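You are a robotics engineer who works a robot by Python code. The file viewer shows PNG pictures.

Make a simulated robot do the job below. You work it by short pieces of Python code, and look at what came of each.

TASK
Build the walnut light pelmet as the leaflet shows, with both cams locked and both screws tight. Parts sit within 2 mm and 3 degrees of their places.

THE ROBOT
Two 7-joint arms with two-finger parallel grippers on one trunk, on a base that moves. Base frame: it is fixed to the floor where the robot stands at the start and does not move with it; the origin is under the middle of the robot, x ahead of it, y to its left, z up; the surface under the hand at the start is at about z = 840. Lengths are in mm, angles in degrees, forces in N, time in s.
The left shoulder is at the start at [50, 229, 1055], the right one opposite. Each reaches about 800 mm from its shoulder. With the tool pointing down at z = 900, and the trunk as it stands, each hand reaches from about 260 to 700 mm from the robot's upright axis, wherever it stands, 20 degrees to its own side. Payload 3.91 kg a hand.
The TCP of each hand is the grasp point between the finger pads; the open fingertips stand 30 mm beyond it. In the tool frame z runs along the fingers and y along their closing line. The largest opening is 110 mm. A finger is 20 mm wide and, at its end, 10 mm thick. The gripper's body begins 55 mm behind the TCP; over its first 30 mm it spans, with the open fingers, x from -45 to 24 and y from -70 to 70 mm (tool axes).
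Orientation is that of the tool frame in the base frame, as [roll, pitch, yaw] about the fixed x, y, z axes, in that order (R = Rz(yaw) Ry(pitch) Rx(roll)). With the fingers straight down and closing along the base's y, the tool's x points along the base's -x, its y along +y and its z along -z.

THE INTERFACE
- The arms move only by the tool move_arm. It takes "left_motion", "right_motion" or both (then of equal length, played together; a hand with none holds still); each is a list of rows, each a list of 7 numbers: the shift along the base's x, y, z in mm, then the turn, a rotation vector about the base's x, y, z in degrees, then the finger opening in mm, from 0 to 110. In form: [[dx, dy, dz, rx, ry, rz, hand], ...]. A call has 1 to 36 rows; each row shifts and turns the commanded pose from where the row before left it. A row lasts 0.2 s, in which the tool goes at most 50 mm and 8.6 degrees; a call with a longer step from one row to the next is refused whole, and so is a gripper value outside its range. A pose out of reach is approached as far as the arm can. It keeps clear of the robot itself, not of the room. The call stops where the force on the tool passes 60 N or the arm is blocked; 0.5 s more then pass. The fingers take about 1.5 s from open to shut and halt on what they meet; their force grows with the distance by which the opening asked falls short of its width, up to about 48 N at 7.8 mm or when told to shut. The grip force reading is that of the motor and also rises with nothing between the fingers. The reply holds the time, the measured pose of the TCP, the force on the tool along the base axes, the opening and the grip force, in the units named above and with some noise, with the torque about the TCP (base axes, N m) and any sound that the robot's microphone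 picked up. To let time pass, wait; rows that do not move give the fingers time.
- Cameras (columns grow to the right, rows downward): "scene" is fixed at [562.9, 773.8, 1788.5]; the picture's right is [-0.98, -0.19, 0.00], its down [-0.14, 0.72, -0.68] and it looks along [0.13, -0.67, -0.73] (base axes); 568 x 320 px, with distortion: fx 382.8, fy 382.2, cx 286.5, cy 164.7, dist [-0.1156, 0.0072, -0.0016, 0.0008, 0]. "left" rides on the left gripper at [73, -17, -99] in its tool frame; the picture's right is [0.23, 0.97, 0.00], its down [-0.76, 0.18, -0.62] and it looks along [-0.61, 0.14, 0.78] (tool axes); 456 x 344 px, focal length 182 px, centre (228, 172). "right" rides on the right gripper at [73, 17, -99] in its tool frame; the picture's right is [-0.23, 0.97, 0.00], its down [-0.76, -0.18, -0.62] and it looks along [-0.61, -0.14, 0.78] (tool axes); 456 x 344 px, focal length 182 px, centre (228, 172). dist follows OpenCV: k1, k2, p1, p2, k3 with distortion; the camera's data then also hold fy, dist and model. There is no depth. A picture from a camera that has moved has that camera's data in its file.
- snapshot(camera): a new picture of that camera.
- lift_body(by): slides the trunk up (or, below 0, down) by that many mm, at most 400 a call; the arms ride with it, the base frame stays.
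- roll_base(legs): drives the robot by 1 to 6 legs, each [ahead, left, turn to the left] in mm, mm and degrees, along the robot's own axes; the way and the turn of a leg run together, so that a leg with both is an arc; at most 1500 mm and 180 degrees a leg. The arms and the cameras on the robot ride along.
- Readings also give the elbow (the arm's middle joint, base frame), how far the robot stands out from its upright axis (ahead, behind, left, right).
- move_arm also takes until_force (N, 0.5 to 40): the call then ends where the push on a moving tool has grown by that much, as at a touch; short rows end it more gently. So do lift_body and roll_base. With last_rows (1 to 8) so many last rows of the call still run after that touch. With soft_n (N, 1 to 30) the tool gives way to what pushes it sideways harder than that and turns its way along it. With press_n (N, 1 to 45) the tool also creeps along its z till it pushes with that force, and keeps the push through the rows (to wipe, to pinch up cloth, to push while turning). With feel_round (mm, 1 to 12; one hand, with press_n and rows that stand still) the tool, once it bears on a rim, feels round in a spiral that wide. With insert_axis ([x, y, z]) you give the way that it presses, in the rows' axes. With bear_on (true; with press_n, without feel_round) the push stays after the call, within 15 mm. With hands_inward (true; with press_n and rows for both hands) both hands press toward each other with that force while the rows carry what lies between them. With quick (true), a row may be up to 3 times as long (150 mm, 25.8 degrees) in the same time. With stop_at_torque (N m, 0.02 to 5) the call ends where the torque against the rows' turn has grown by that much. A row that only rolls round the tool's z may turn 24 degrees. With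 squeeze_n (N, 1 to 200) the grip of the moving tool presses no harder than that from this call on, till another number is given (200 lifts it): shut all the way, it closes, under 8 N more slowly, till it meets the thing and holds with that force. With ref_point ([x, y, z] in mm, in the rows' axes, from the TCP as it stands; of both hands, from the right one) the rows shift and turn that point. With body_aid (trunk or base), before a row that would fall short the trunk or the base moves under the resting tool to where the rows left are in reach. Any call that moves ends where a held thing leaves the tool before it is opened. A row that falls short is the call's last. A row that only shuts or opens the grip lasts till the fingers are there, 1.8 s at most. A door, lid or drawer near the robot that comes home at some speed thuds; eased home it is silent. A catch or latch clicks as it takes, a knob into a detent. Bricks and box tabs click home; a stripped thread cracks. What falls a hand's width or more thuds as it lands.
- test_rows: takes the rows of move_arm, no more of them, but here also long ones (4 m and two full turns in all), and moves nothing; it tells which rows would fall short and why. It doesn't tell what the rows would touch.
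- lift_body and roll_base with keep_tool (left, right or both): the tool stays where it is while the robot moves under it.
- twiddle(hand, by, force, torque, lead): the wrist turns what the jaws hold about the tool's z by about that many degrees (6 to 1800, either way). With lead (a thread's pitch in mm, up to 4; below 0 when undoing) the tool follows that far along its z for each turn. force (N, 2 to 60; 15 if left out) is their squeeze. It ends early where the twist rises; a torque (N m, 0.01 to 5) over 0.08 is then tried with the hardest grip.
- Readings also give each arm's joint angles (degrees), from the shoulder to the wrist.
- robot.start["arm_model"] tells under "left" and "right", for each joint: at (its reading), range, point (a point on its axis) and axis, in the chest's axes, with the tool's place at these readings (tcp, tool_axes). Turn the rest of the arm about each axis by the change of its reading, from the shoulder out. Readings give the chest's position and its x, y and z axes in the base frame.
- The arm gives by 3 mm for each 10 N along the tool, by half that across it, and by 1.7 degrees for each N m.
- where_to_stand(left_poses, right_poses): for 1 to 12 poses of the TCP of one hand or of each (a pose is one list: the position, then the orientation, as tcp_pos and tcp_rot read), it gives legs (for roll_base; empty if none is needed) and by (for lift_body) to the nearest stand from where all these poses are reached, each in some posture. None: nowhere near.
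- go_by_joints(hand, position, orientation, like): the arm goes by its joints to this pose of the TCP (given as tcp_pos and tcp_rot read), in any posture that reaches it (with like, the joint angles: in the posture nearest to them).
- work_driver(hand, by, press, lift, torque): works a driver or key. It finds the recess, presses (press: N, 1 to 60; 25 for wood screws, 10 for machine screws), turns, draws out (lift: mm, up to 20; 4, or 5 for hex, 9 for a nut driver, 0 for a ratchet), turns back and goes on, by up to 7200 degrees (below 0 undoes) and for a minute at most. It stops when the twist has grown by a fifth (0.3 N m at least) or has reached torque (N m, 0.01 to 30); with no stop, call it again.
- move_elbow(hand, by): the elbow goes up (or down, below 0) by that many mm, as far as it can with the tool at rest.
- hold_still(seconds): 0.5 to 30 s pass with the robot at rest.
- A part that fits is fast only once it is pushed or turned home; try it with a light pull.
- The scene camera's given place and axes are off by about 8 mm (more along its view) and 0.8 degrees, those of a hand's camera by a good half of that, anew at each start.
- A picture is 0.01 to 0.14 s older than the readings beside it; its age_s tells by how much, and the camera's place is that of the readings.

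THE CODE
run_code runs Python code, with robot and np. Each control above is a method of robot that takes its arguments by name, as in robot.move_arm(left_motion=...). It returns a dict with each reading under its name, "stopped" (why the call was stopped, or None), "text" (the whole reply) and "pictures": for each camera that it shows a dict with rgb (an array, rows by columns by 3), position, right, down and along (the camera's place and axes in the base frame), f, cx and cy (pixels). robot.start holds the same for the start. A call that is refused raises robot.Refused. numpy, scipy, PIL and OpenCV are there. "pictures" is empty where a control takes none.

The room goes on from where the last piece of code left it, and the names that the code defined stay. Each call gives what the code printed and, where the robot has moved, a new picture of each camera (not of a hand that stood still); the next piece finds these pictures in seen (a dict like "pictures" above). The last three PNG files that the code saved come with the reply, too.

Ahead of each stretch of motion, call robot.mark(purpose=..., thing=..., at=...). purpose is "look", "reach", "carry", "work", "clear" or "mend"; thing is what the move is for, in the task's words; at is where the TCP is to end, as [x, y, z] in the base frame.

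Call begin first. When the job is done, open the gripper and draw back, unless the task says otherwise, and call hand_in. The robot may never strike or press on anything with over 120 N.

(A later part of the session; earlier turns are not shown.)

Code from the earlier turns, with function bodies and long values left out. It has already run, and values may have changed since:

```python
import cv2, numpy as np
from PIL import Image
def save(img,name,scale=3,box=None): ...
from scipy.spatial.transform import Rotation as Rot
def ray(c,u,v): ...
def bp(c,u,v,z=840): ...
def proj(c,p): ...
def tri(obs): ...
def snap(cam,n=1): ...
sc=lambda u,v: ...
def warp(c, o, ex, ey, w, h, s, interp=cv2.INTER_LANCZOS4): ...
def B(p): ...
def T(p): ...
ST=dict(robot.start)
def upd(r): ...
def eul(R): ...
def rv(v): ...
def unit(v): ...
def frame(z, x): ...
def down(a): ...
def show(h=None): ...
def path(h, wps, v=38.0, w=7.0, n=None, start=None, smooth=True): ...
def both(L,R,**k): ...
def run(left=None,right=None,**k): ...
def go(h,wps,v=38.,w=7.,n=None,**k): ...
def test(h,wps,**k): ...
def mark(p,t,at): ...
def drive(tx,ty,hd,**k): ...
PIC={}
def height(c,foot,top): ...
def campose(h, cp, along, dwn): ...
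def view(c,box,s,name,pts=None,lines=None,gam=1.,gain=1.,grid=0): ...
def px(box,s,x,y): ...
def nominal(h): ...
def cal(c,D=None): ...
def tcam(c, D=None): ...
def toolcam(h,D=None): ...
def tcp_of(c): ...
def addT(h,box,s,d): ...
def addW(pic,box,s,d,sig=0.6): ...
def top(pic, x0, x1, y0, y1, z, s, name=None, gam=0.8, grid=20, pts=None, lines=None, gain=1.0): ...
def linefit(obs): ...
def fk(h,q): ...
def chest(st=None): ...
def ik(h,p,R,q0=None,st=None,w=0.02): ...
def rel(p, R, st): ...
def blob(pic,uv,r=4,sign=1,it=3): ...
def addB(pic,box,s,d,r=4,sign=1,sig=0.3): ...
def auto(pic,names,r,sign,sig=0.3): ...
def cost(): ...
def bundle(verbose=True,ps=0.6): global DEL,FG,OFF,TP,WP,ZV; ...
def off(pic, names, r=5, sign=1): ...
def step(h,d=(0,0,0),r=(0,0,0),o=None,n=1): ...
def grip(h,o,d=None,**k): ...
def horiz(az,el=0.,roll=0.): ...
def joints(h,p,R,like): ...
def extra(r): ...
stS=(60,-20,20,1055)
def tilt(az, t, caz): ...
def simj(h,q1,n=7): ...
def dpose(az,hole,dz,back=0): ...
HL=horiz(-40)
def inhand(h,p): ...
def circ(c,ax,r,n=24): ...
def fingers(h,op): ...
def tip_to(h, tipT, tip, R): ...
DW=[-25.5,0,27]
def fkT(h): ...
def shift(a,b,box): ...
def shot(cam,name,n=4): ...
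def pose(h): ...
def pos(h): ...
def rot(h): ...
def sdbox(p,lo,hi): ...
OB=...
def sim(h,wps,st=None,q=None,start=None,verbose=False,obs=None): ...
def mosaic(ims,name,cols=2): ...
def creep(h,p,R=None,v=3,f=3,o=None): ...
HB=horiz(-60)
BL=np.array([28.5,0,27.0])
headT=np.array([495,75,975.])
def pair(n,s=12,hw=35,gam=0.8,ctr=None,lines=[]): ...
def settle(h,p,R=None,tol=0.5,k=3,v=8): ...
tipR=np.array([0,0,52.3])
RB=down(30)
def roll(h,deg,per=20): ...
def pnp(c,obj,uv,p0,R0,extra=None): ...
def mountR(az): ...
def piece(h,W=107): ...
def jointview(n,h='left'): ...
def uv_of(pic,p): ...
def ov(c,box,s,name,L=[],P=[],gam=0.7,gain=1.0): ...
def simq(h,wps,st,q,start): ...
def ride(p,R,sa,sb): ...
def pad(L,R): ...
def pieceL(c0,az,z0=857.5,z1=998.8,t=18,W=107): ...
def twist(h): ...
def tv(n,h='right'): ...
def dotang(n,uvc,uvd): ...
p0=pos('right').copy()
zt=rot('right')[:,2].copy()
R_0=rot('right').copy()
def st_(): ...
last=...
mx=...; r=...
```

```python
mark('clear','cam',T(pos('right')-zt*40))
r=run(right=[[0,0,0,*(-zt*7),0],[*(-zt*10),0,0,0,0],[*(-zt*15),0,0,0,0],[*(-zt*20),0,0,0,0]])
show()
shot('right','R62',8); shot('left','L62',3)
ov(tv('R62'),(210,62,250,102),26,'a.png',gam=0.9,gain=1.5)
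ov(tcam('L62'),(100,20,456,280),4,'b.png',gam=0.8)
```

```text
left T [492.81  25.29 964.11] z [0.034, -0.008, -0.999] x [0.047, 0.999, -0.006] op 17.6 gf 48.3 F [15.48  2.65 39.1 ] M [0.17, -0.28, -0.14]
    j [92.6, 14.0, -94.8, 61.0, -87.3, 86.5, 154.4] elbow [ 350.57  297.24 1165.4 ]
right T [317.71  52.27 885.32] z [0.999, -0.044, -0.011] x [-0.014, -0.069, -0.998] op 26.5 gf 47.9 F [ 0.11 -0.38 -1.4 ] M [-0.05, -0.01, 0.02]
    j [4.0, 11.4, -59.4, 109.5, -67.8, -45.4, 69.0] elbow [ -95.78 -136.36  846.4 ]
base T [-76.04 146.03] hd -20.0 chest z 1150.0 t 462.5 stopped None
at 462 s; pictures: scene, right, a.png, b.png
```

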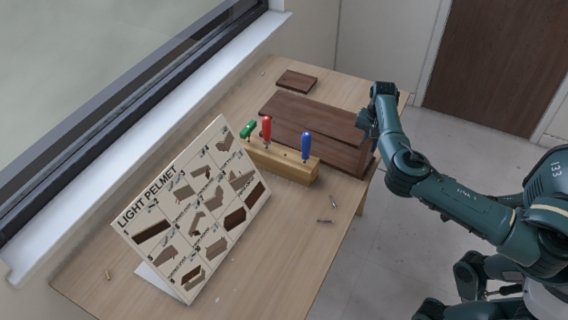

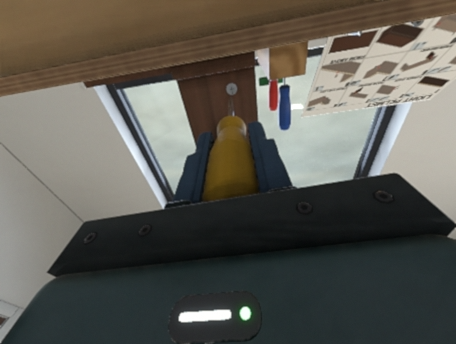

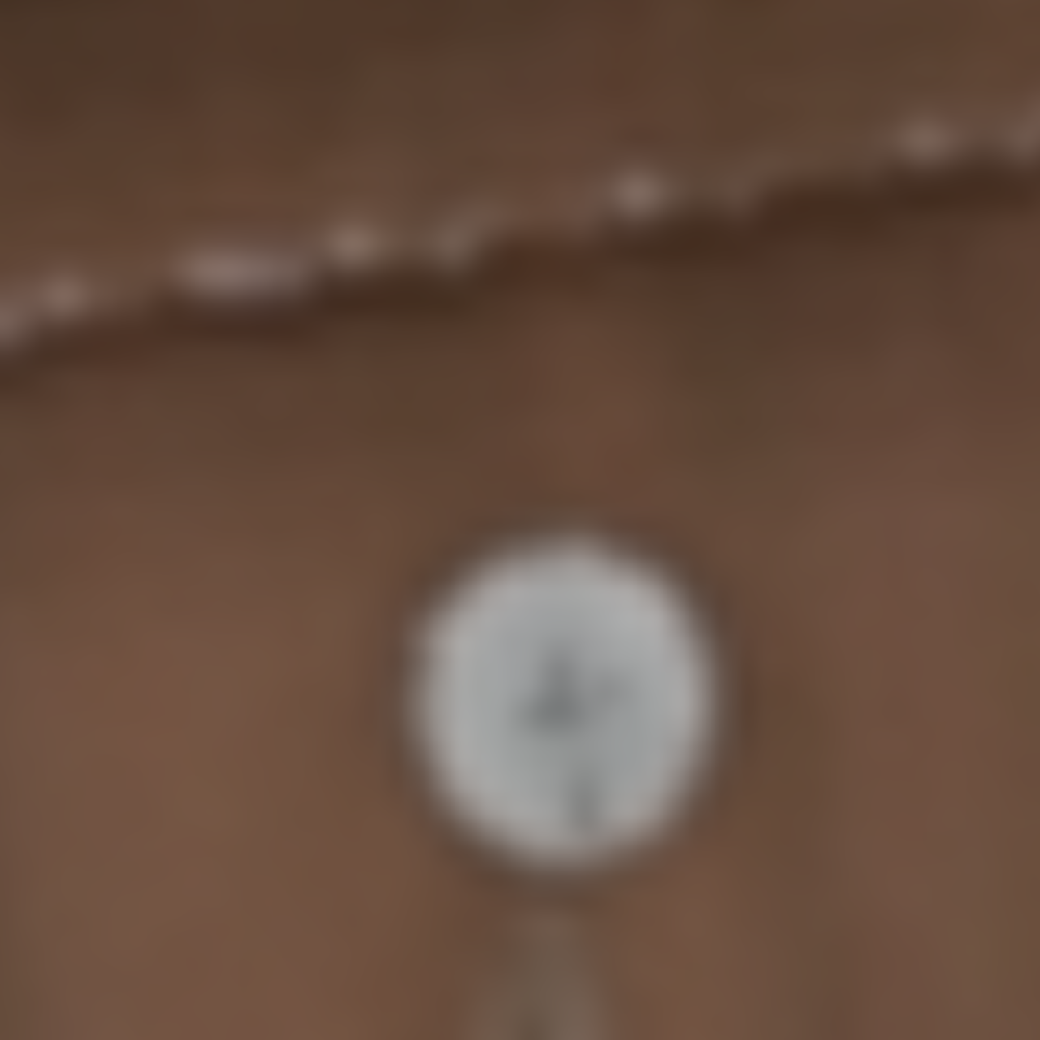

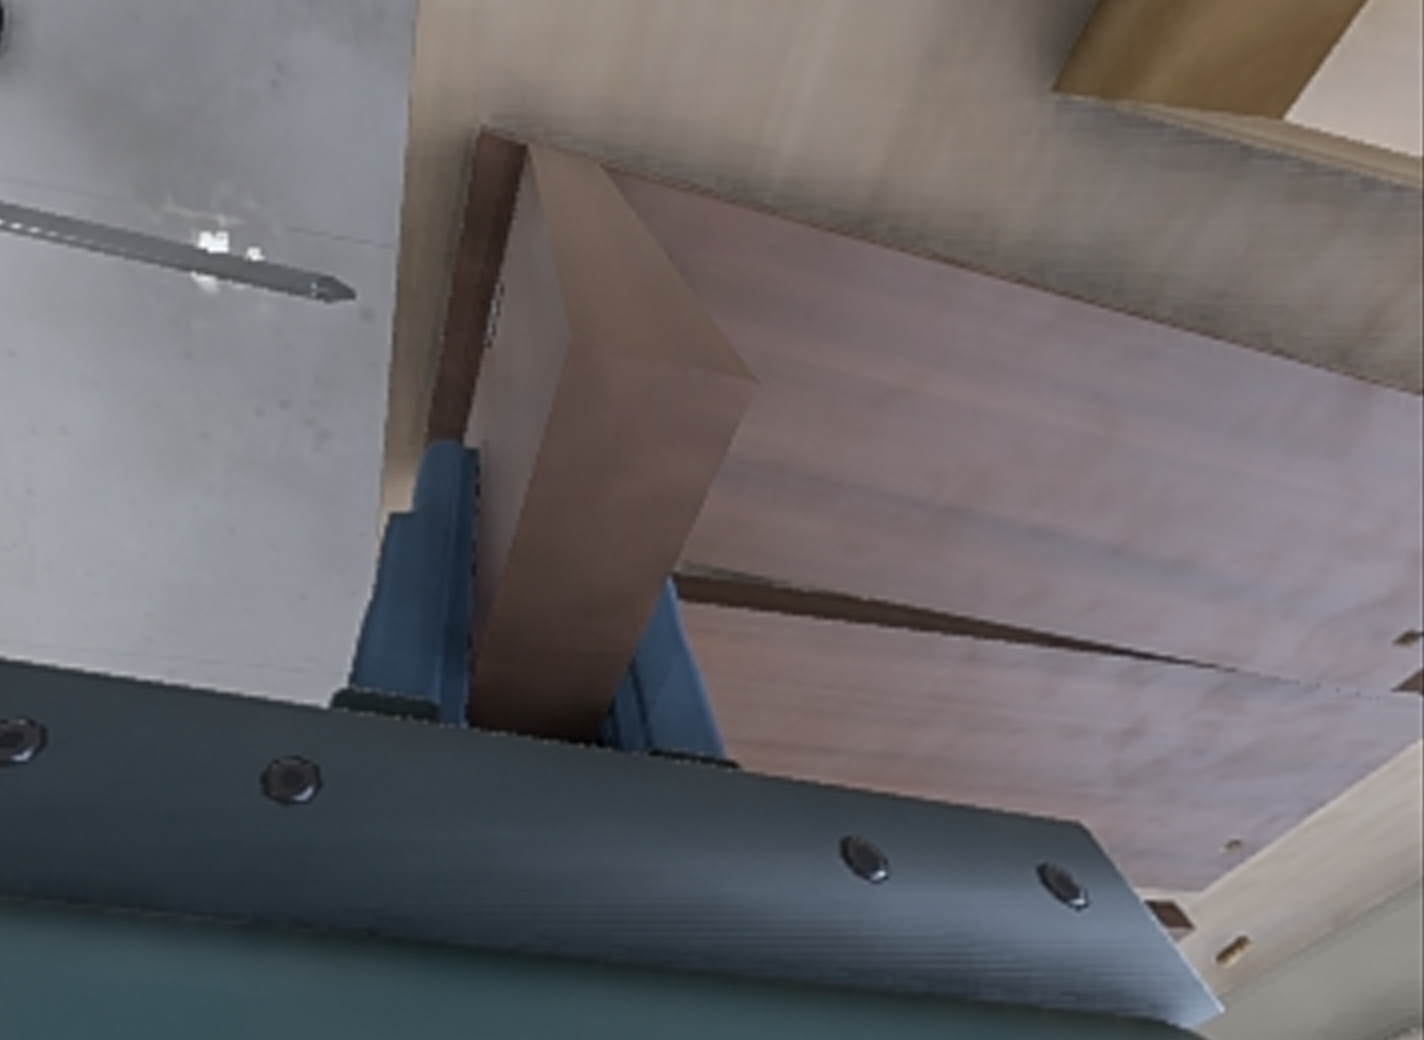

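```python
def hz(az,el,rl=0):
    R=horiz(az,el); return R@Rot.from_euler('z',rl,degrees=True).as_matrix()
print(np.round(rot('right'),2)); print(np.round(hz(-2.8,0,180),2))
SC=(-76,146,-20,1150)
wr_=[((285,-20,905),hz(-3,10,180),0),((260,-140,1000),hz(-10,42,180),0),((230,-230,1095),hz(-20,65,180),0)]
qr=sim('right',wr_)
wl_=[((492,25,1025),down(87.2),0),((500,25,1025),down(7.2),0)]
ql=sim('left',wl_)
for SD in [(250,-50,0,1150),(230,-40,-5,1150),(240,-20,-10,1150)]:
    p1,R1=ride((500,25,1025),down(7.2),SC,SD); p2,R2=ride((230,-230,1095),hz(-20,65,180),SC,SD)
    print(SD,p1,p2,p2+T(R2[:,2])*137)
    sim('left',[((842,28,1025),down(-90),0),((842,28,965),down(-90),0)],st=SD,q=ql,start=(B(p1),R1,0))
```

```text
[[-0.03  0.32  0.95]
 [-0.06  0.94 -0.32]
 [-1.   -0.07 -0.01]]
[[-0.    0.33  0.94]
 [-0.    0.94 -0.33]
 [-1.   -0.    0.  ]]
right end q [  66.76   52.7   -35.99  126.65   74.05 -115.     57.05] el [ -13.   -375.46 1087.05] err 0 near: {}
left end q [ 97.13  12.62 -90.35  56.59 -84.85  94.83  71.37] el [ 351.9   285.3  1187.93] err 0 near: {}
(250, -50, 0, 1150) [ 832.65   33.3  1025.  ] [ 666.15 -298.67 1095.  ] [ 724.04 -298.67  970.84]
left end q [ 90.87  10.73 -90.73  53.52 -88.98  90.05 -47.22] el [ 608.24  217.11 1154.38] err 0 near: {}
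(230, -40, -5, 1150) [ 817.69   -7.8  1025.  ] [ 622.89 -323.99 1095.  ] [ 680.57 -329.04  970.84]
left end q [ 90.89  14.91 -90.82  52.78 -88.96  90.04 -47.13] el [ 608.53  217.45 1154.41] err 0 near: {}
(240, -20, -10, 1150) [ 828.26  -39.14 1025.  ] [ 606.64 -337.15 1095.  ] [ 663.66 -347.21  970.84]
left end q [ 90.89  22.91 -90.67  63.36 -89.12  90.07 -39.55] el [ 635.58  246.62 1154.31] err 0 near: {}
at 462 s; pictures: none, as the robot has not moved
```

```python
mark('carry','cross screwdriver',(230,-230,1095))
go('right',wr_)
show('right')
mark('carry','fascia with left end piece',(494,25,995))
r=run(left=[[*B(np.array([9,0,11.])),0,0,0,0],[0,0,5,0,0,0,0],[0,0,8,0,0,0,0],[0,0,10,0,0,0,0],[0,0,8,0,0,0,0],[0,0,0,0,0,0,0],[0,0,0,0,0,0,0]])
show('left')
shot('left','L63',3); shot('right','R63',3); shot('scene','S63',2)
ov(tcam('L63'),(100,20,456,280),4,'a.png',gam=0.8)
ov(tcam('R63'),(0,0,228,172),6,'b.png',gam=0.8)
```

```text
right T [ 228.61 -228.28 1093.85] z [0.396, -0.145, -0.907] x [-0.852, 0.309, -0.422] op 26.5 gf 47.8 F [ 0.37 -0.2  -0.4 ] M [-0.01, 0.05, 0.0]
    j [64.8, 51.6, -34.6, 125.8, 72.3, -115.6, 55.4] elbow [ -13.15 -371.53 1080.1 ]
base T [-76.14 146.  ] hd -20.0 chest z 1150.5 t 465.8 stopped None
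left T [493.22  27.01 980.75] z [-0.008, 0.004, -1.0] x [0.052, 0.999, 0.003] op 17.6 gf 47.8 F [ 0.41  0.02 -6.6 ] M [0.04, 0.87, 0.01]
    j [94.1, 13.1, -93.9, 58.6, -84.8, 89.8, 152.5] elbow [ 351.43  291.45 1171.5 ]
base T [-76.14 146.  ] hd -20.0 chest z 1152.0 t 467.4 stopped None
at 467 s; pictures: scene, right, left, a.png, b.png
```

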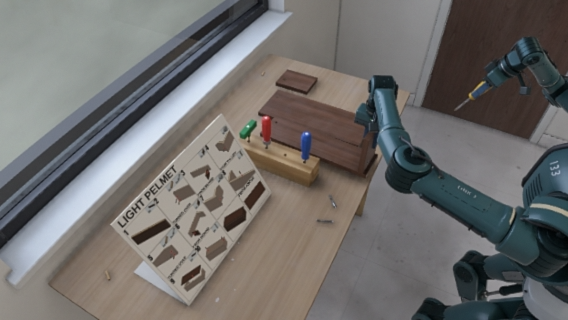

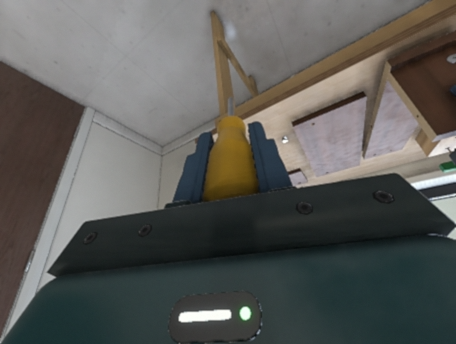

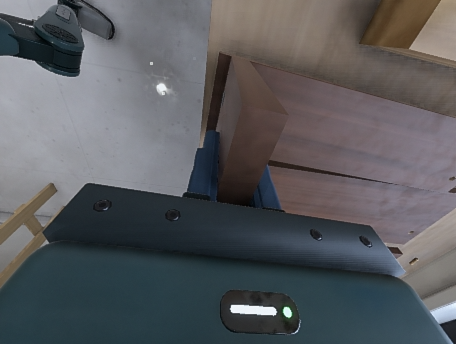

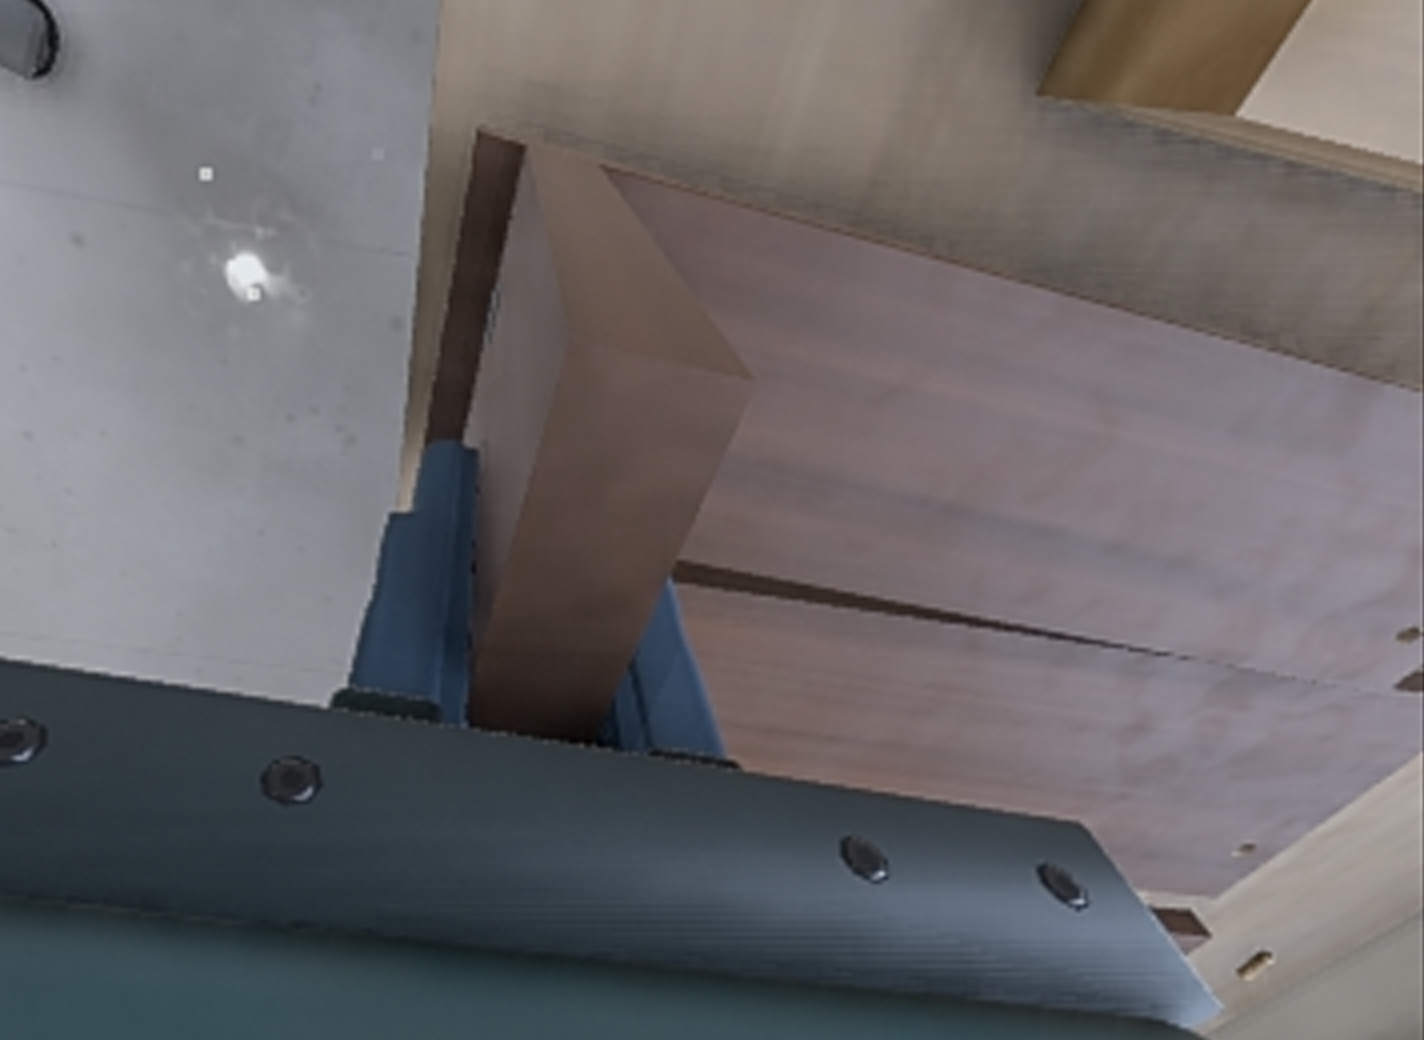

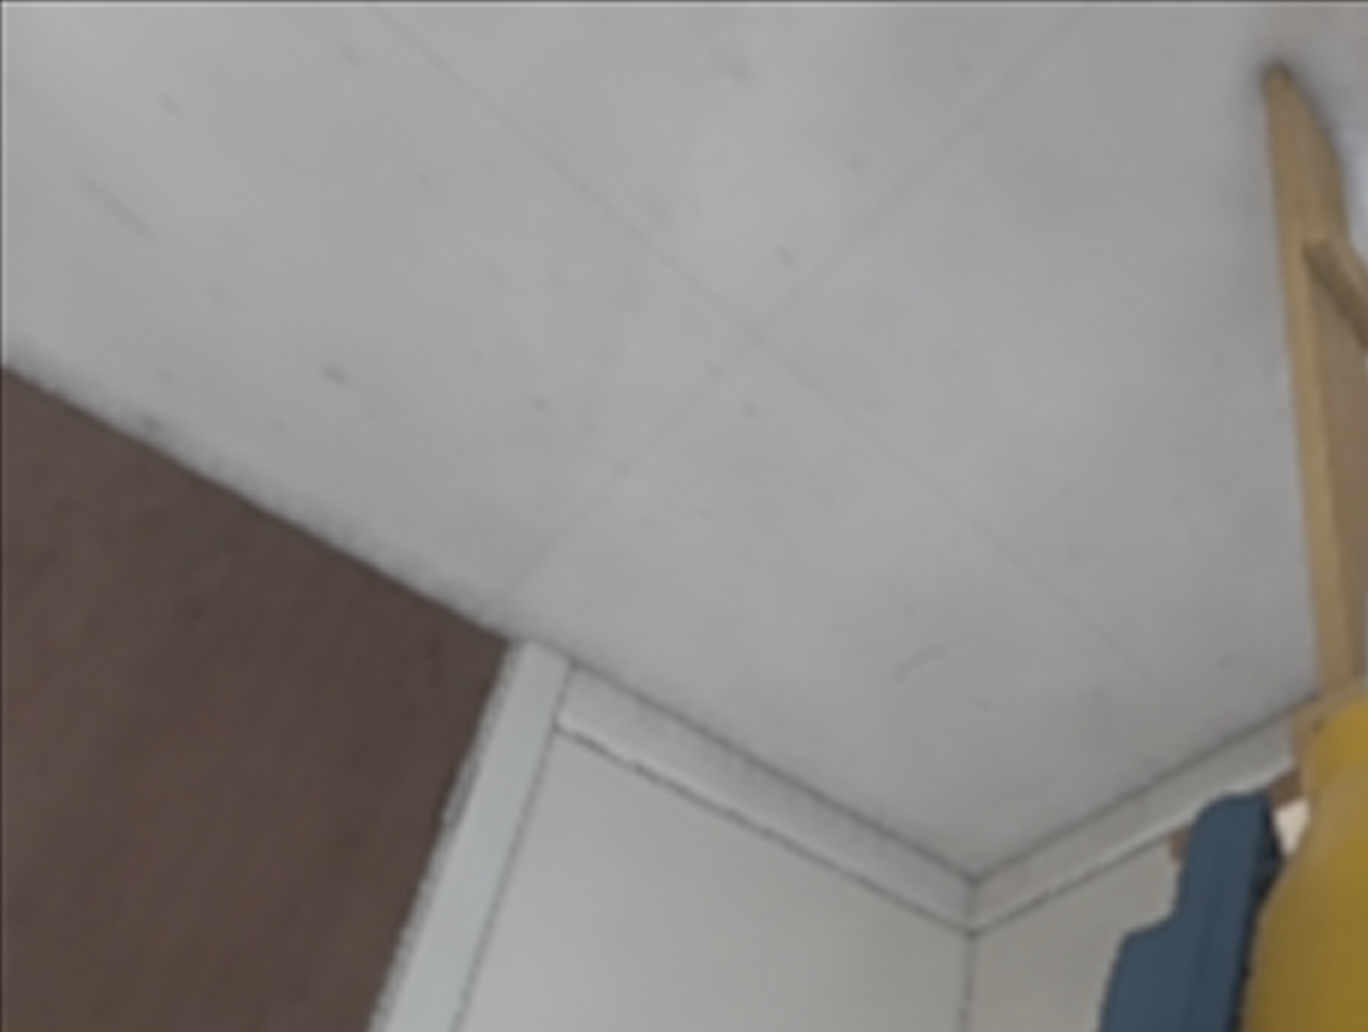

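```python
mark('carry','fascia with left end piece',(842,28,965))
go('left',[((494,26,1005),down(87.2),0),((496,25,1018),down(80),0),((500,25,1018),down(7.2),0)],v=15,w=5.5)
show('left')
drive(250,-50,0)
show()
shot('left','L64',3); shot('right','R64',3)
```

```text
left T [ 499.86   22.7  1018.3 ] z [0.007, -0.002, -1.0] x [0.991, 0.132, 0.006] op 17.6 gf 47.9 F [-0.54  0.05 -6.3 ] M [0.85, 0.15, -0.01]
    j [96.4, 11.8, -90.8, 55.3, -85.4, 93.7, 71.3] elbow [ 345.37  285.09 1186.  ]
base T [-76.14 146.  ] hd -20.0 chest z 1152.0 t 471.5 stopped None
left T [ 834.14   35.99 1018.7 ] z [-0.001, -0.006, -1.0] x [0.887, 0.461, -0.003] op 17.6 gf 48.2 F [ 0.92  0.79 -7.2 ] M [0.8, 0.39, 0.03]
    j [96.4, 11.7, -90.6, 54.7, -85.0, 93.9, 70.5] elbow [ 600.49  224.98 1185.8 ]
right T [ 668.28 -295.37 1091.9 ] z [0.42, 0.001, -0.908] x [-0.908, -0.005, -0.42] op 26.5 gf 47.4 F [-0.06  0.19 -0.7 ] M [-0.0, -0.02, -0.03]
    j [64.9, 51.5, -34.6, 125.8, 72.2, -115.7, 55.4] elbow [ 486.43 -509.77 1081.5 ]
base T [245.38 -45.67] hd 0.5 chest z 1151.9 t 474.2 stopped None
at 474 s; pictures: scene, right, left
```

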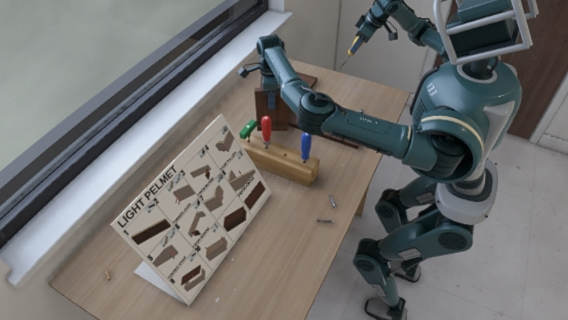

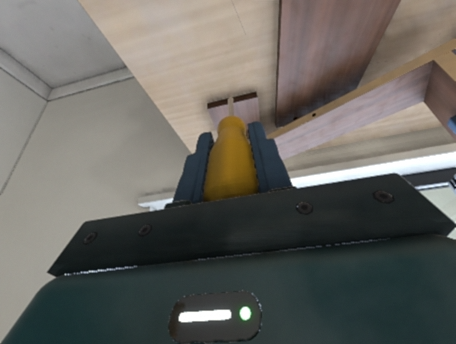

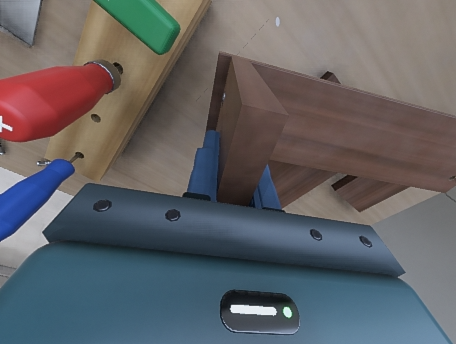

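```python
go('left',[((836,30,1018),down(-30),0),((841,28,1016),down(-80),0),((842,28,1000),down(-90),0),((842,28,978),down(-90),0)],v=15,w=5.5)
show('left')
r=go('left',[((842,28,958),down(-90),0)],v=3,until_force=5)
show('left')
shot('left','L65',3); shot('right','R65',3); shot('scene','S65',2)
```

```text
left T [844.61  27.31 978.95] z [-0.006, -0.006, -1.0] x [0.003, -1.0, 0.006] op 17.6 gf 47.8 F [-0.88 -0.57 -6.9 ] M [0.02, -0.89, -0.01]
    j [91.7, 8.6, -89.9, 49.4, -88.5, 91.4, -49.1] elbow [ 604.71  209.13 1161.3 ]
base T [245.75 -45.87] hd 0.5 chest z 1151.9 t 479.9 stopped None
STOP stopped in row 9 (left hand): the force on the tool changed by as much as was asked; the commanded pose now lies on the row's line, as far along as the tool got
left T [842.62  26.37 963.14] z [-0.004, 0.005, -1.0] x [-0.005, -1.0, -0.005] op 17.6 gf 48.1 F [ 0.5  -0.27 -6.2 ] M [0.05, -0.66, -0.02]
    j [90.5, 8.7, -90.7, 50.4, -89.4, 90.2, -48.8] elbow [ 604.33  211.52 1155.9 ]
base T [245.75 -45.87] hd 0.5 chest z 1151.9 t 482.1 stopped stopped in row 9 (left hand): the force on the tool changed by as much as was asked; the commanded pose now lies on the row's line, as far along as the tool got
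at 482 s; pictures: scene, left
```

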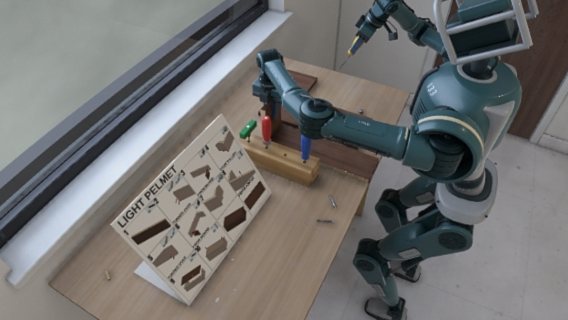

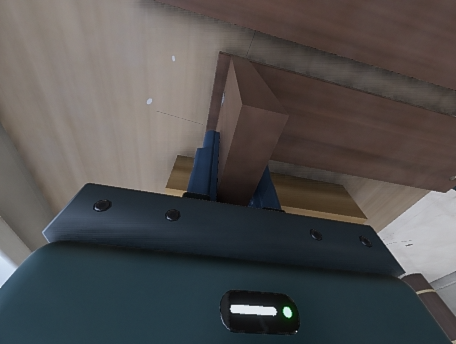

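```python
mark('clear','fascia with left end piece',(610,190,1085))
r=run(left=[[0,0,-2.0,0,0,0,0],[0,0,0,0,0,0,45]])
show('left')
p=T(pos('left'))
wl_=[(p+[0,0,50],down(-90),45),(p+[0,0,100],down(-90),45),((760,60,1090),down(-70),40),((610,190,1090),down(-20),30)]
sim('left',wl_)
go('left',wl_,v=34)
shot('left','L66',3)
mark('carry','cross screwdriver',(726,148,983))
drive(200,100,0)
show()
wr_=[((690,0,1080),hz(0,82,180),0),((720,100,1072),down(180),0),((726,148,1062),down(180),0)]
sim('right',wr_+[((726,148,983),down(180),0)])
print(np.round(hz(0,82,180),2),np.round(down(180),2))
```

```text
left T [839.74  26.79 962.49] z [0.008, 0.003, -1.0] x [-0.003, -1.0, -0.003] op 44.7 gf 0.0 F [0.2  0.37 0.5 ] M [-0.04, -0.0, 0.0]
    j [90.3, 9.8, -90.7, 52.6, -89.8, 89.4, -47.6] elbow [ 602.21  215.17 1152.9 ]
base T [245.75 -45.87] hd 0.5 chest z 1153.2 t 483.0 stopped None
left end q [107.16  58.93 -84.49 119.75 -71.92 102.84  42.81] el [ 460.07  440.28 1207.23] err 0 near: {}
left T [ 565.7   334.72 1088.54] z [-0.002, -0.0, -1.0] x [0.939, -0.344, -0.002] op 30.3 gf 0.1 F [-0.16 -0.88  0.  ] M [0.04, 0.0, -0.03]
    j [106.3, 59.8, -83.6, 120.0, -72.1, 103.4, 42.6] elbow [ 415.92  581.82 1204.5 ]
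right T [ 621.86 -152.94 1091.41] z [0.419, 0.001, -0.908] x [-0.908, -0.003, -0.419] op 26.5 gf 48.6 F [-0.07 -0.12 -1.2 ] M [0.03, -0.01, 0.03]
    j [64.8, 51.5, -34.6, 125.8, 72.1, -115.5, 55.4] elbow [ 438.41 -368.36 1080.4 ]
base T [203.29  96.12] hd 0.2 chest z 1152.2 t 488.5 stopped None
right end q [  80.76   -3.47  -68.91   59.48   70.62 -103.44   59.14] el [ 559.43  -94.25 1109.82] err 0 near: {'wrist-drivers': (10, 8), 'hand-drivers': (0, 8)}
[[-0.95  0.28  0.13]
 [ 0.28  0.96 -0.04]
 [-0.14 -0.   -0.99]] [[-0.96  0.28  0.  ]
 [ 0.28  0.96  0.  ]
 [ 0.    0.   -1.  ]]
at 488 s; pictures: scene, right, left
```

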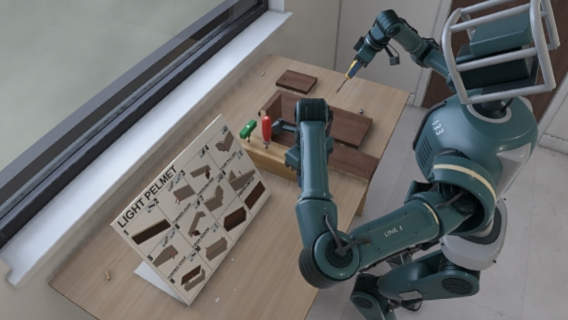

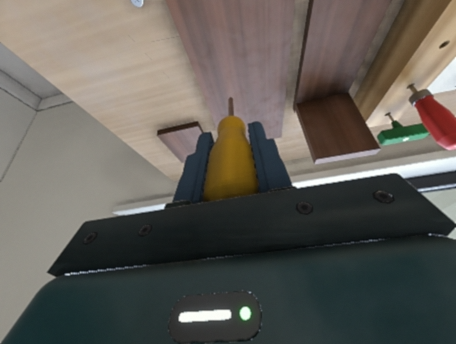

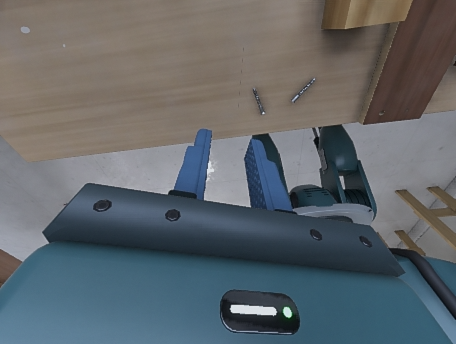

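```python
go('right',wr_)
show('right')
shot('right','R67',4); shot('left','L67',3)
tipT=T(pos('right')+rot('right')@np.array([0,0,137.4])); print(tipT)
ov(tcam('R67'),(190,50,280,130),12,'a.png',L=[circ(np.array([725.8,147.9,907.5]),np.array([0,0,1.]),5)],P=[tipT,[tipT[0],tipT[1],907.5]])
```

```text
right T [ 725.41  150.19 1063.93] z [0.002, -0.0, -1.0] x [-1.0, -0.002, -0.002] op 26.5 gf 48.3 F [-0.32  0.01 -1.4 ] M [0.0, 0.0, 0.03]
    j [96.1, -3.7, -79.3, 54.6, 88.9, -101.9, 58.7] elbow [ 555.99  -89.24 1192.2 ]
base T [203.18  96.51] hd 0.2 chest z 1155.3 t 491.8 stopped None
[725.74 150.13 926.53]
at 492 s; pictures: scene, right, a.png
```

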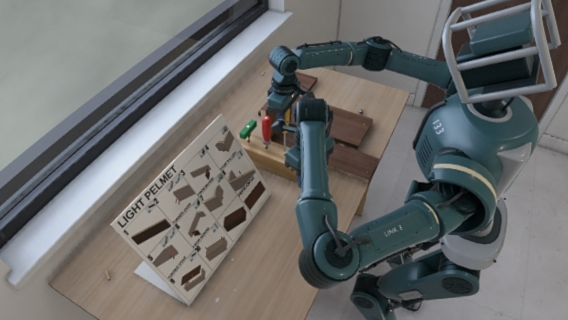

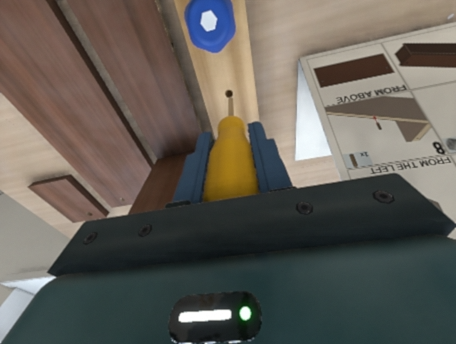

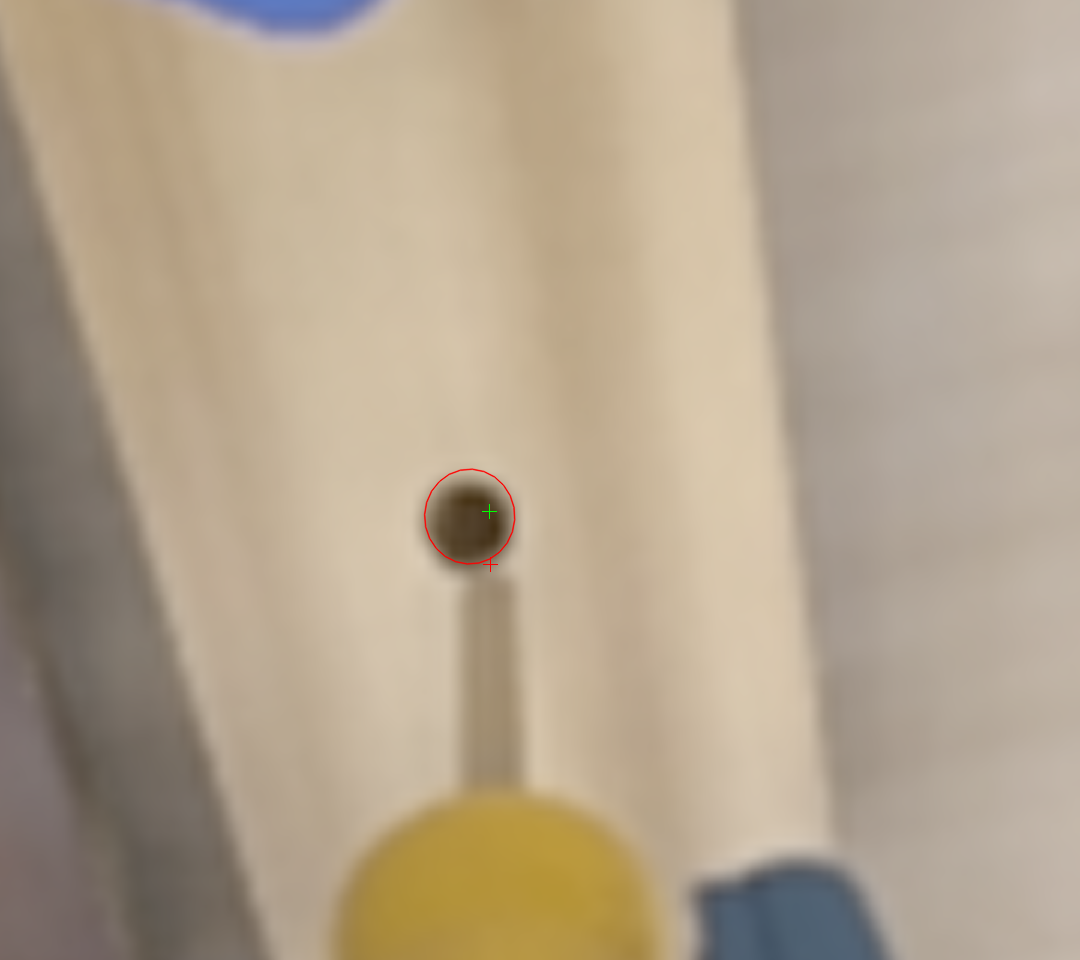

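```python
p=T(pos('right'))
R180=rot('right').copy()
r=go('right',[(p+[0.6,-2.3,-8],down(180),0),(p+[0.6,-2.3,-40],down(180),0),((p[0]+0.6,p[1]-2.3,983),down(180),0)],v=6,until_force=6)
show('right')
if T(pos('right'))[2]<990:
    mark('clear','cross screwdriver',(726,148,1085))
    grip('right',46)
    p=T(pos('right'))
    go('right',[(p+[0,0,50],down(180),46),(p+[0,0,100],down(180),46)],v=30)
    show('right')
shot('right','R68',3)
```

```text
right T [723.75 148.23 983.85] z [0.005, 0.002, -1.0] x [-1.0, -0.002, -0.005] op 26.5 gf 47.7 F [0.11 0.34 0.  ] M [0.04, -0.04, 0.04]
    j [87.8, -1.3, -82.1, 59.7, 83.9, -95.6, 60.5] elbow [ 559.22 -104.55 1148.1 ]
base T [203.18  96.51] hd 0.2 chest z 1155.1 t 495.6 stopped None
right T [ 724.56  147.33 1082.78] z [0.002, 0.002, -1.0] x [-1.0, -0.001, -0.002] op 45.7 gf 0.0 F [0.93 0.38 1.1 ] M [0.0, 0.0, 0.02]
    j [98.0, -3.8, -77.7, 53.7, 89.4, -104.0, 58.3] elbow [ 555.7   -92.87 1201.4 ]
base T [203.18  96.51] hd 0.2 chest z 1153.1 t 497.7 stopped None
at 498 s; pictures: scene, right
```

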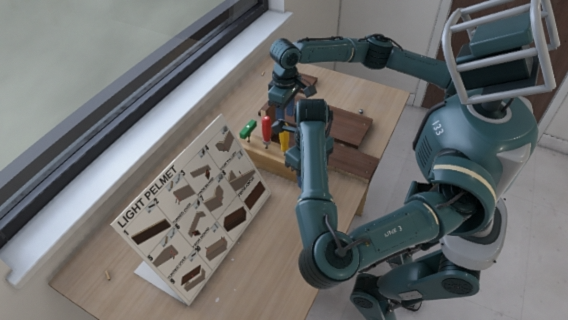

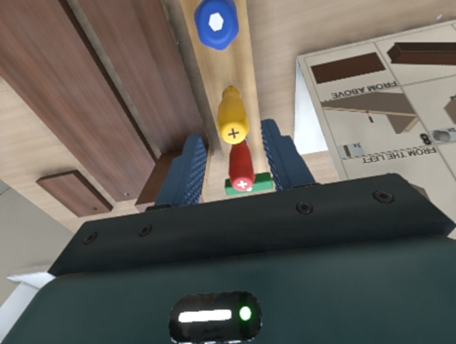

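```python
shot('scene','S68',4)
cs_=tcam('S68')
ov(cs_,(0,150,230,320),7,'a.png',gam=0.8,L=[np.array([[1120,y,922] for y in range(300,1000,50)]),np.array([[1113,y,839.6] for y in range(300,814,32)]),np.array([[x,813,839.6] for x in range(800,1114,31)])],P=[[983,715,843],[1059,519,843]])
for p in [[1100,800,1150],[1150,800,1150],[1100,800,900],[1100,1100,1150]]:
    print(p,OB['wall'](np.array([p],float)), OB['leaflet'](np.array([p],float)))
print([k for k in PIC.keys()])
```

```text
[1100, 800, 1150] [100.] [256.62]
[1150, 800, 1150] [50.] [300.6]
[1100, 800, 900] [20.] [314.94]
[1100, 1100, 1150] [100.] [478.6]
['S0', 'L0', 'R0', 'L1', 'R1', 'S1', 'L2', 'L3', 'R2', 'S2', 'L4', 'tmp', 'L5', 'L6', 'L7', 'R3', 'R4', 'R5', 'R6', 'R7', 'L8', 'R8', 'R9', 'L9', 'L10', 'R10', 'L11', 'L12', 'L13', 'R13', 'L14', 'R14', 'R15', 'L15', 'L16', 'R16', 'L17', 'R17', 'L18', 'R18', 'L19', 'R19', 'L20', 'R20', 'R21', 'R22', 'L22', 'R23', 'R24', 'L24', 'S24', 'L25', 'R25', 'L26', 'R26', 'L27', 'R27', 'R28', 'L28', 'S28', 'L29', 'R29', 'R30', 'L31', 'L32', 'L33', 'R33', 'L34', 'R34', 'L35', 'R35', 'L36', 'R36', 'L37', 'R37', 'L38', 'R38', 'R39', 'R40', 'R41', 'R42', 'R43', 'R44', 'S44', 'R45', 'R46', 'R47', 'R48', 'R49', 'L49', 'R50', 'R51', 'L51', 'R52', 'L52', 'R53', 'L53', 'R54', 'L54', 'R55', 'L55', 'R56', 'L56', 'R57', 'L57', 'R58', 'L58', 'R59', 'L59', 'R60', 'L60', 'R61', 'L61', 'R62', 'L62', 'L63', 'R63', 'S63', 'L64', 'R64', 'L65', 'R65', 'S65', 'L66', 'R67', 'L67', 'R68', 'S68']
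at 498 s; pictures: a.png
```

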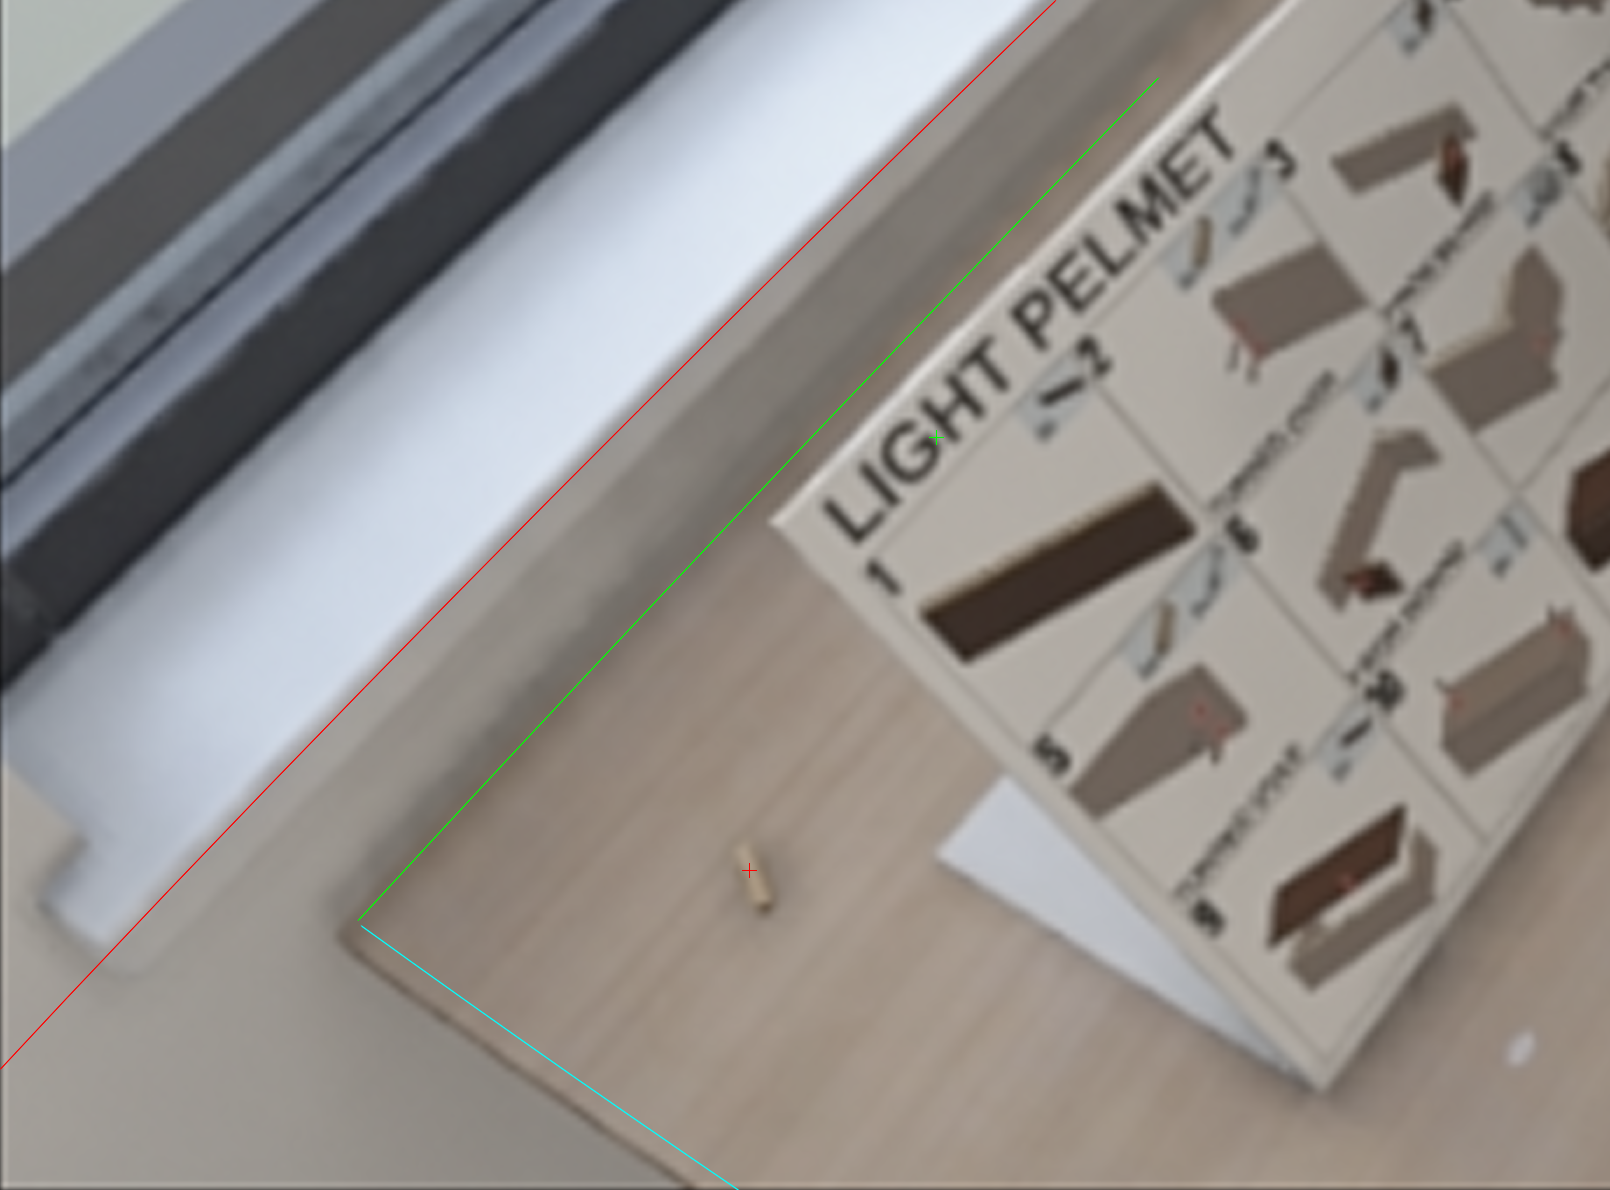

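```python
for xy in [(100,955),(45,900),(85,835),(5,765),(5,690),(700,0)]:
    print(xy,bp(cs_,*px((0,150,230,320),7,*xy),922))
print(bp(cs_,*px((0,150,230,320),7,745,845),846), bp(cs_,*px((0,150,230,320),7,765,908),846))
qL=np.array(ST['left_joint angles']); qR=np.array(ST['right_joint angles'])
for SE in [(720,1060,-75,1152),(700,1060,-65,1152),(760,1060,-65,1152),(720,1080,-70,1230),(680,1030,-70,1152)]:
    print(SE)
    for z in (960,871):
        q,e,el,wr=ik('left',np.array([1059.5,528,z]),down(-90),q0=np.array([88,15,-80,60,-90,96,10.]),st=SE)[:4]
        print('  L',np.round(q),np.round(e,1),np.round(el),np.round(wr))
    q,e,el,wr=ik('right',np.array([983,715,871.]),down(-20),q0=np.array([88,15,-80,60,90,-96,-100.]),st=SE)[:4]
    print('  R',np.round(q),np.round(e,1),np.round(el),np.round(wr))
```

```text
(100, 955) [1122.3   881.84  922.  ]
(45, 900) [1161.03  879.09  922.  ]
(85, 835) [1169.56  852.57  922.  ]
(5, 765) [1225.99  850.74  922.  ]
(5, 690) [1255.75  829.07  922.  ]
(700, 0) [1276.48  412.9   922.  ]
[990.35 708.23 846.  ] [963.85 724.42 846.  ]
(720, 1060, -75, 1152)
  L [ 86.  24. -83.  58. -96.  93.  18.] 0.0 [1135.  819. 1137.] [1060.  528. 1150.]
  L [ 79.  23. -85.  55. -99.  84.  17.] 0.0 [1127.  819. 1095.] [1060.  528. 1061.]
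  R [  79.  -15.  -94.   65.   81.  -84. -154.] 0.0 [ 684.  701. 1094.] [ 983.  715. 1061.]
(700, 1060, -65, 1152)
  L [ 88.   3. -85.  32. -95.  91.   3.] 0.0 [1057.  829. 1145.] [1060.  528. 1150.]
  L [ 80.  -0. -86.  24. -97.  83.  -0.] 0.0 [1038.  825. 1102.] [1059.  528. 1061.]
  R [  79.   -6.  -93.   71.   80.  -85. -147.] 0.0 [ 688.  668. 1093.] [ 983.  715. 1061.]
(760, 1060, -65, 1152)
  L [ 88.   1. -84.  39. -96.  92.  13.] 0.0 [1108.  825. 1142.] [1060.  528. 1150.]
  L [ 80.  -1. -87.  34. -98.  83.  11.] 0.0 [1094.  824. 1098.] [1060.  528. 1061.]
  R [  79.    5.  -94.   88.   79.  -85. -141.] 0.0 [ 694.  638. 1092.] [ 983.  715. 1061.]
(720, 1080, -70, 1230)
  L [ 81.   6. -86.  31. -97.  84.   5.] 0.0 [1068.  827. 1184.] [1060.  528. 1150.]
  L [ 74.  -5. -87.   8. -97.  74.  -6.] 3.7 [1007.  818. 1144.] [1059.  533. 1062.]
  R [  72.  -11.  -99.   61.   77.  -77. -156.] 0.0 [ 691.  713. 1133.] [ 983.  715. 1061.]
(680, 1030, -70, 1152)
  L [ 87.  24. -83.  58. -96.  93.  14.] 0.0 [1112.  824. 1137.] [1060.  528. 1150.]
  L [ 79.  22. -86.  54. -99.  84.  12.] 0.0 [1104.  823. 1096.] [1060.  528. 1061.]
  R [  79.  -18.  -94.   62.   81.  -84. -149.] 0.0 [ 686.  678. 1093.] [ 983.  715. 1061.]
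at 498 s; pictures: none, as the robot has not moved
```

```python
print('stS',stS,'BL',BL,'headT',headT,'tipR',tipR,'DW',DW); print(np.round(HB,2)); print(np.round(RB,2)); print(np.round(HL,2))
for n in ['L14','L16','L18','L19','L20','L22']:
    print(n,np.round(T(PIC[n]['tcp']),1) , np.round(T(PIC[n]['R'][:,2]),2),np.round(T(PIC[n]['R'][:,0]),2),PIC[n]['op'])
for n in ['R17','R18','R19','R20','R22','R24']:
    print(n,np.round(T(PIC[n]['tcp']),1) , np.round(T(PIC[n]['R'][:,2]),2),np.round(T(PIC[n]['R'][:,0]),2),PIC[n]['op'])
ims=[cv2.resize(np.asarray(PIC[n]['rgb']).astype(np.uint8),None,fx=1.4,fy=1.4) for n in ['L13','L14','L15','L18','R18','R19']]
Image.fromarray(np.vstack([np.hstack(ims[:3]),np.hstack(ims[3:])])).save('a.png')
```

```text
stS (60, -20, 20, 1055) BL [28.5  0.  27. ] headT [495.  75. 975.] tipR [ 0.   0.  52.3] DW [-25.5, 0, 27]
[[ 0.   -0.97  0.24]
 [ 0.   -0.24 -0.97]
 [ 1.    0.    0.  ]]
[[ 0.97  0.24  0.  ]
 [ 0.24 -0.97  0.  ]
 [ 0.    0.   -1.  ]]
[[ 0.   -0.83  0.55]
 [ 0.   -0.55 -0.83]
 [ 1.    0.    0.  ]]
L14 [435.6 229.9 945.9] [ 0.72 -0.69 -0.  ] [0. 0. 1.] 6.0
L16 [375.5 302.9 924.7] [ 0.58 -0.79 -0.18] [ 0.1  -0.14  0.98] 23.6
L18 [375.3 303.2 924.7] [ 0.58 -0.79 -0.18] [ 0.1  -0.14  0.98] 23.6
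L19 [375.8 303.2 924.7] [ 0.58 -0.79 -0.18] [ 0.1  -0.14  0.98] 23.6
L20 [375.7 303.  924.5] [ 0.58 -0.79 -0.18] [ 0.1  -0.14  0.98] 23.6
L22 [ 375.   302.9 1024.3] [ 0.58 -0.8  -0.17] [ 0.11 -0.14  0.98] 23.6
R17 [452.1 182.3 908.2] [ 0.    0.01 -1.  ] [0.7  0.71 0.01] 4.3
R18 [451.  181.9 901.9] [ 0.01  0.02 -1.  ] [ 0.67 -0.75 -0.01] 4.3
R19 [450.8 181.1 901.9] [ 0.01  0.01 -1.  ] [ 0.67 -0.75 -0.01] 4.3
R20 [451.4 182.9 903.5] [ 0.01  0.01 -1.  ] [-0.41  0.91  0.01] 11.7
R22 [ 652.5  343.2 1090.2] [-0. -0. -1.] [ 0.96  0.28 -0.  ] 50.3
R24 [ 652.5  345.  1097. ] [ 0.01  0.01 -1.  ] [0.96 0.28 0.01] 26.7
at 498 s; pictures: a.png
```

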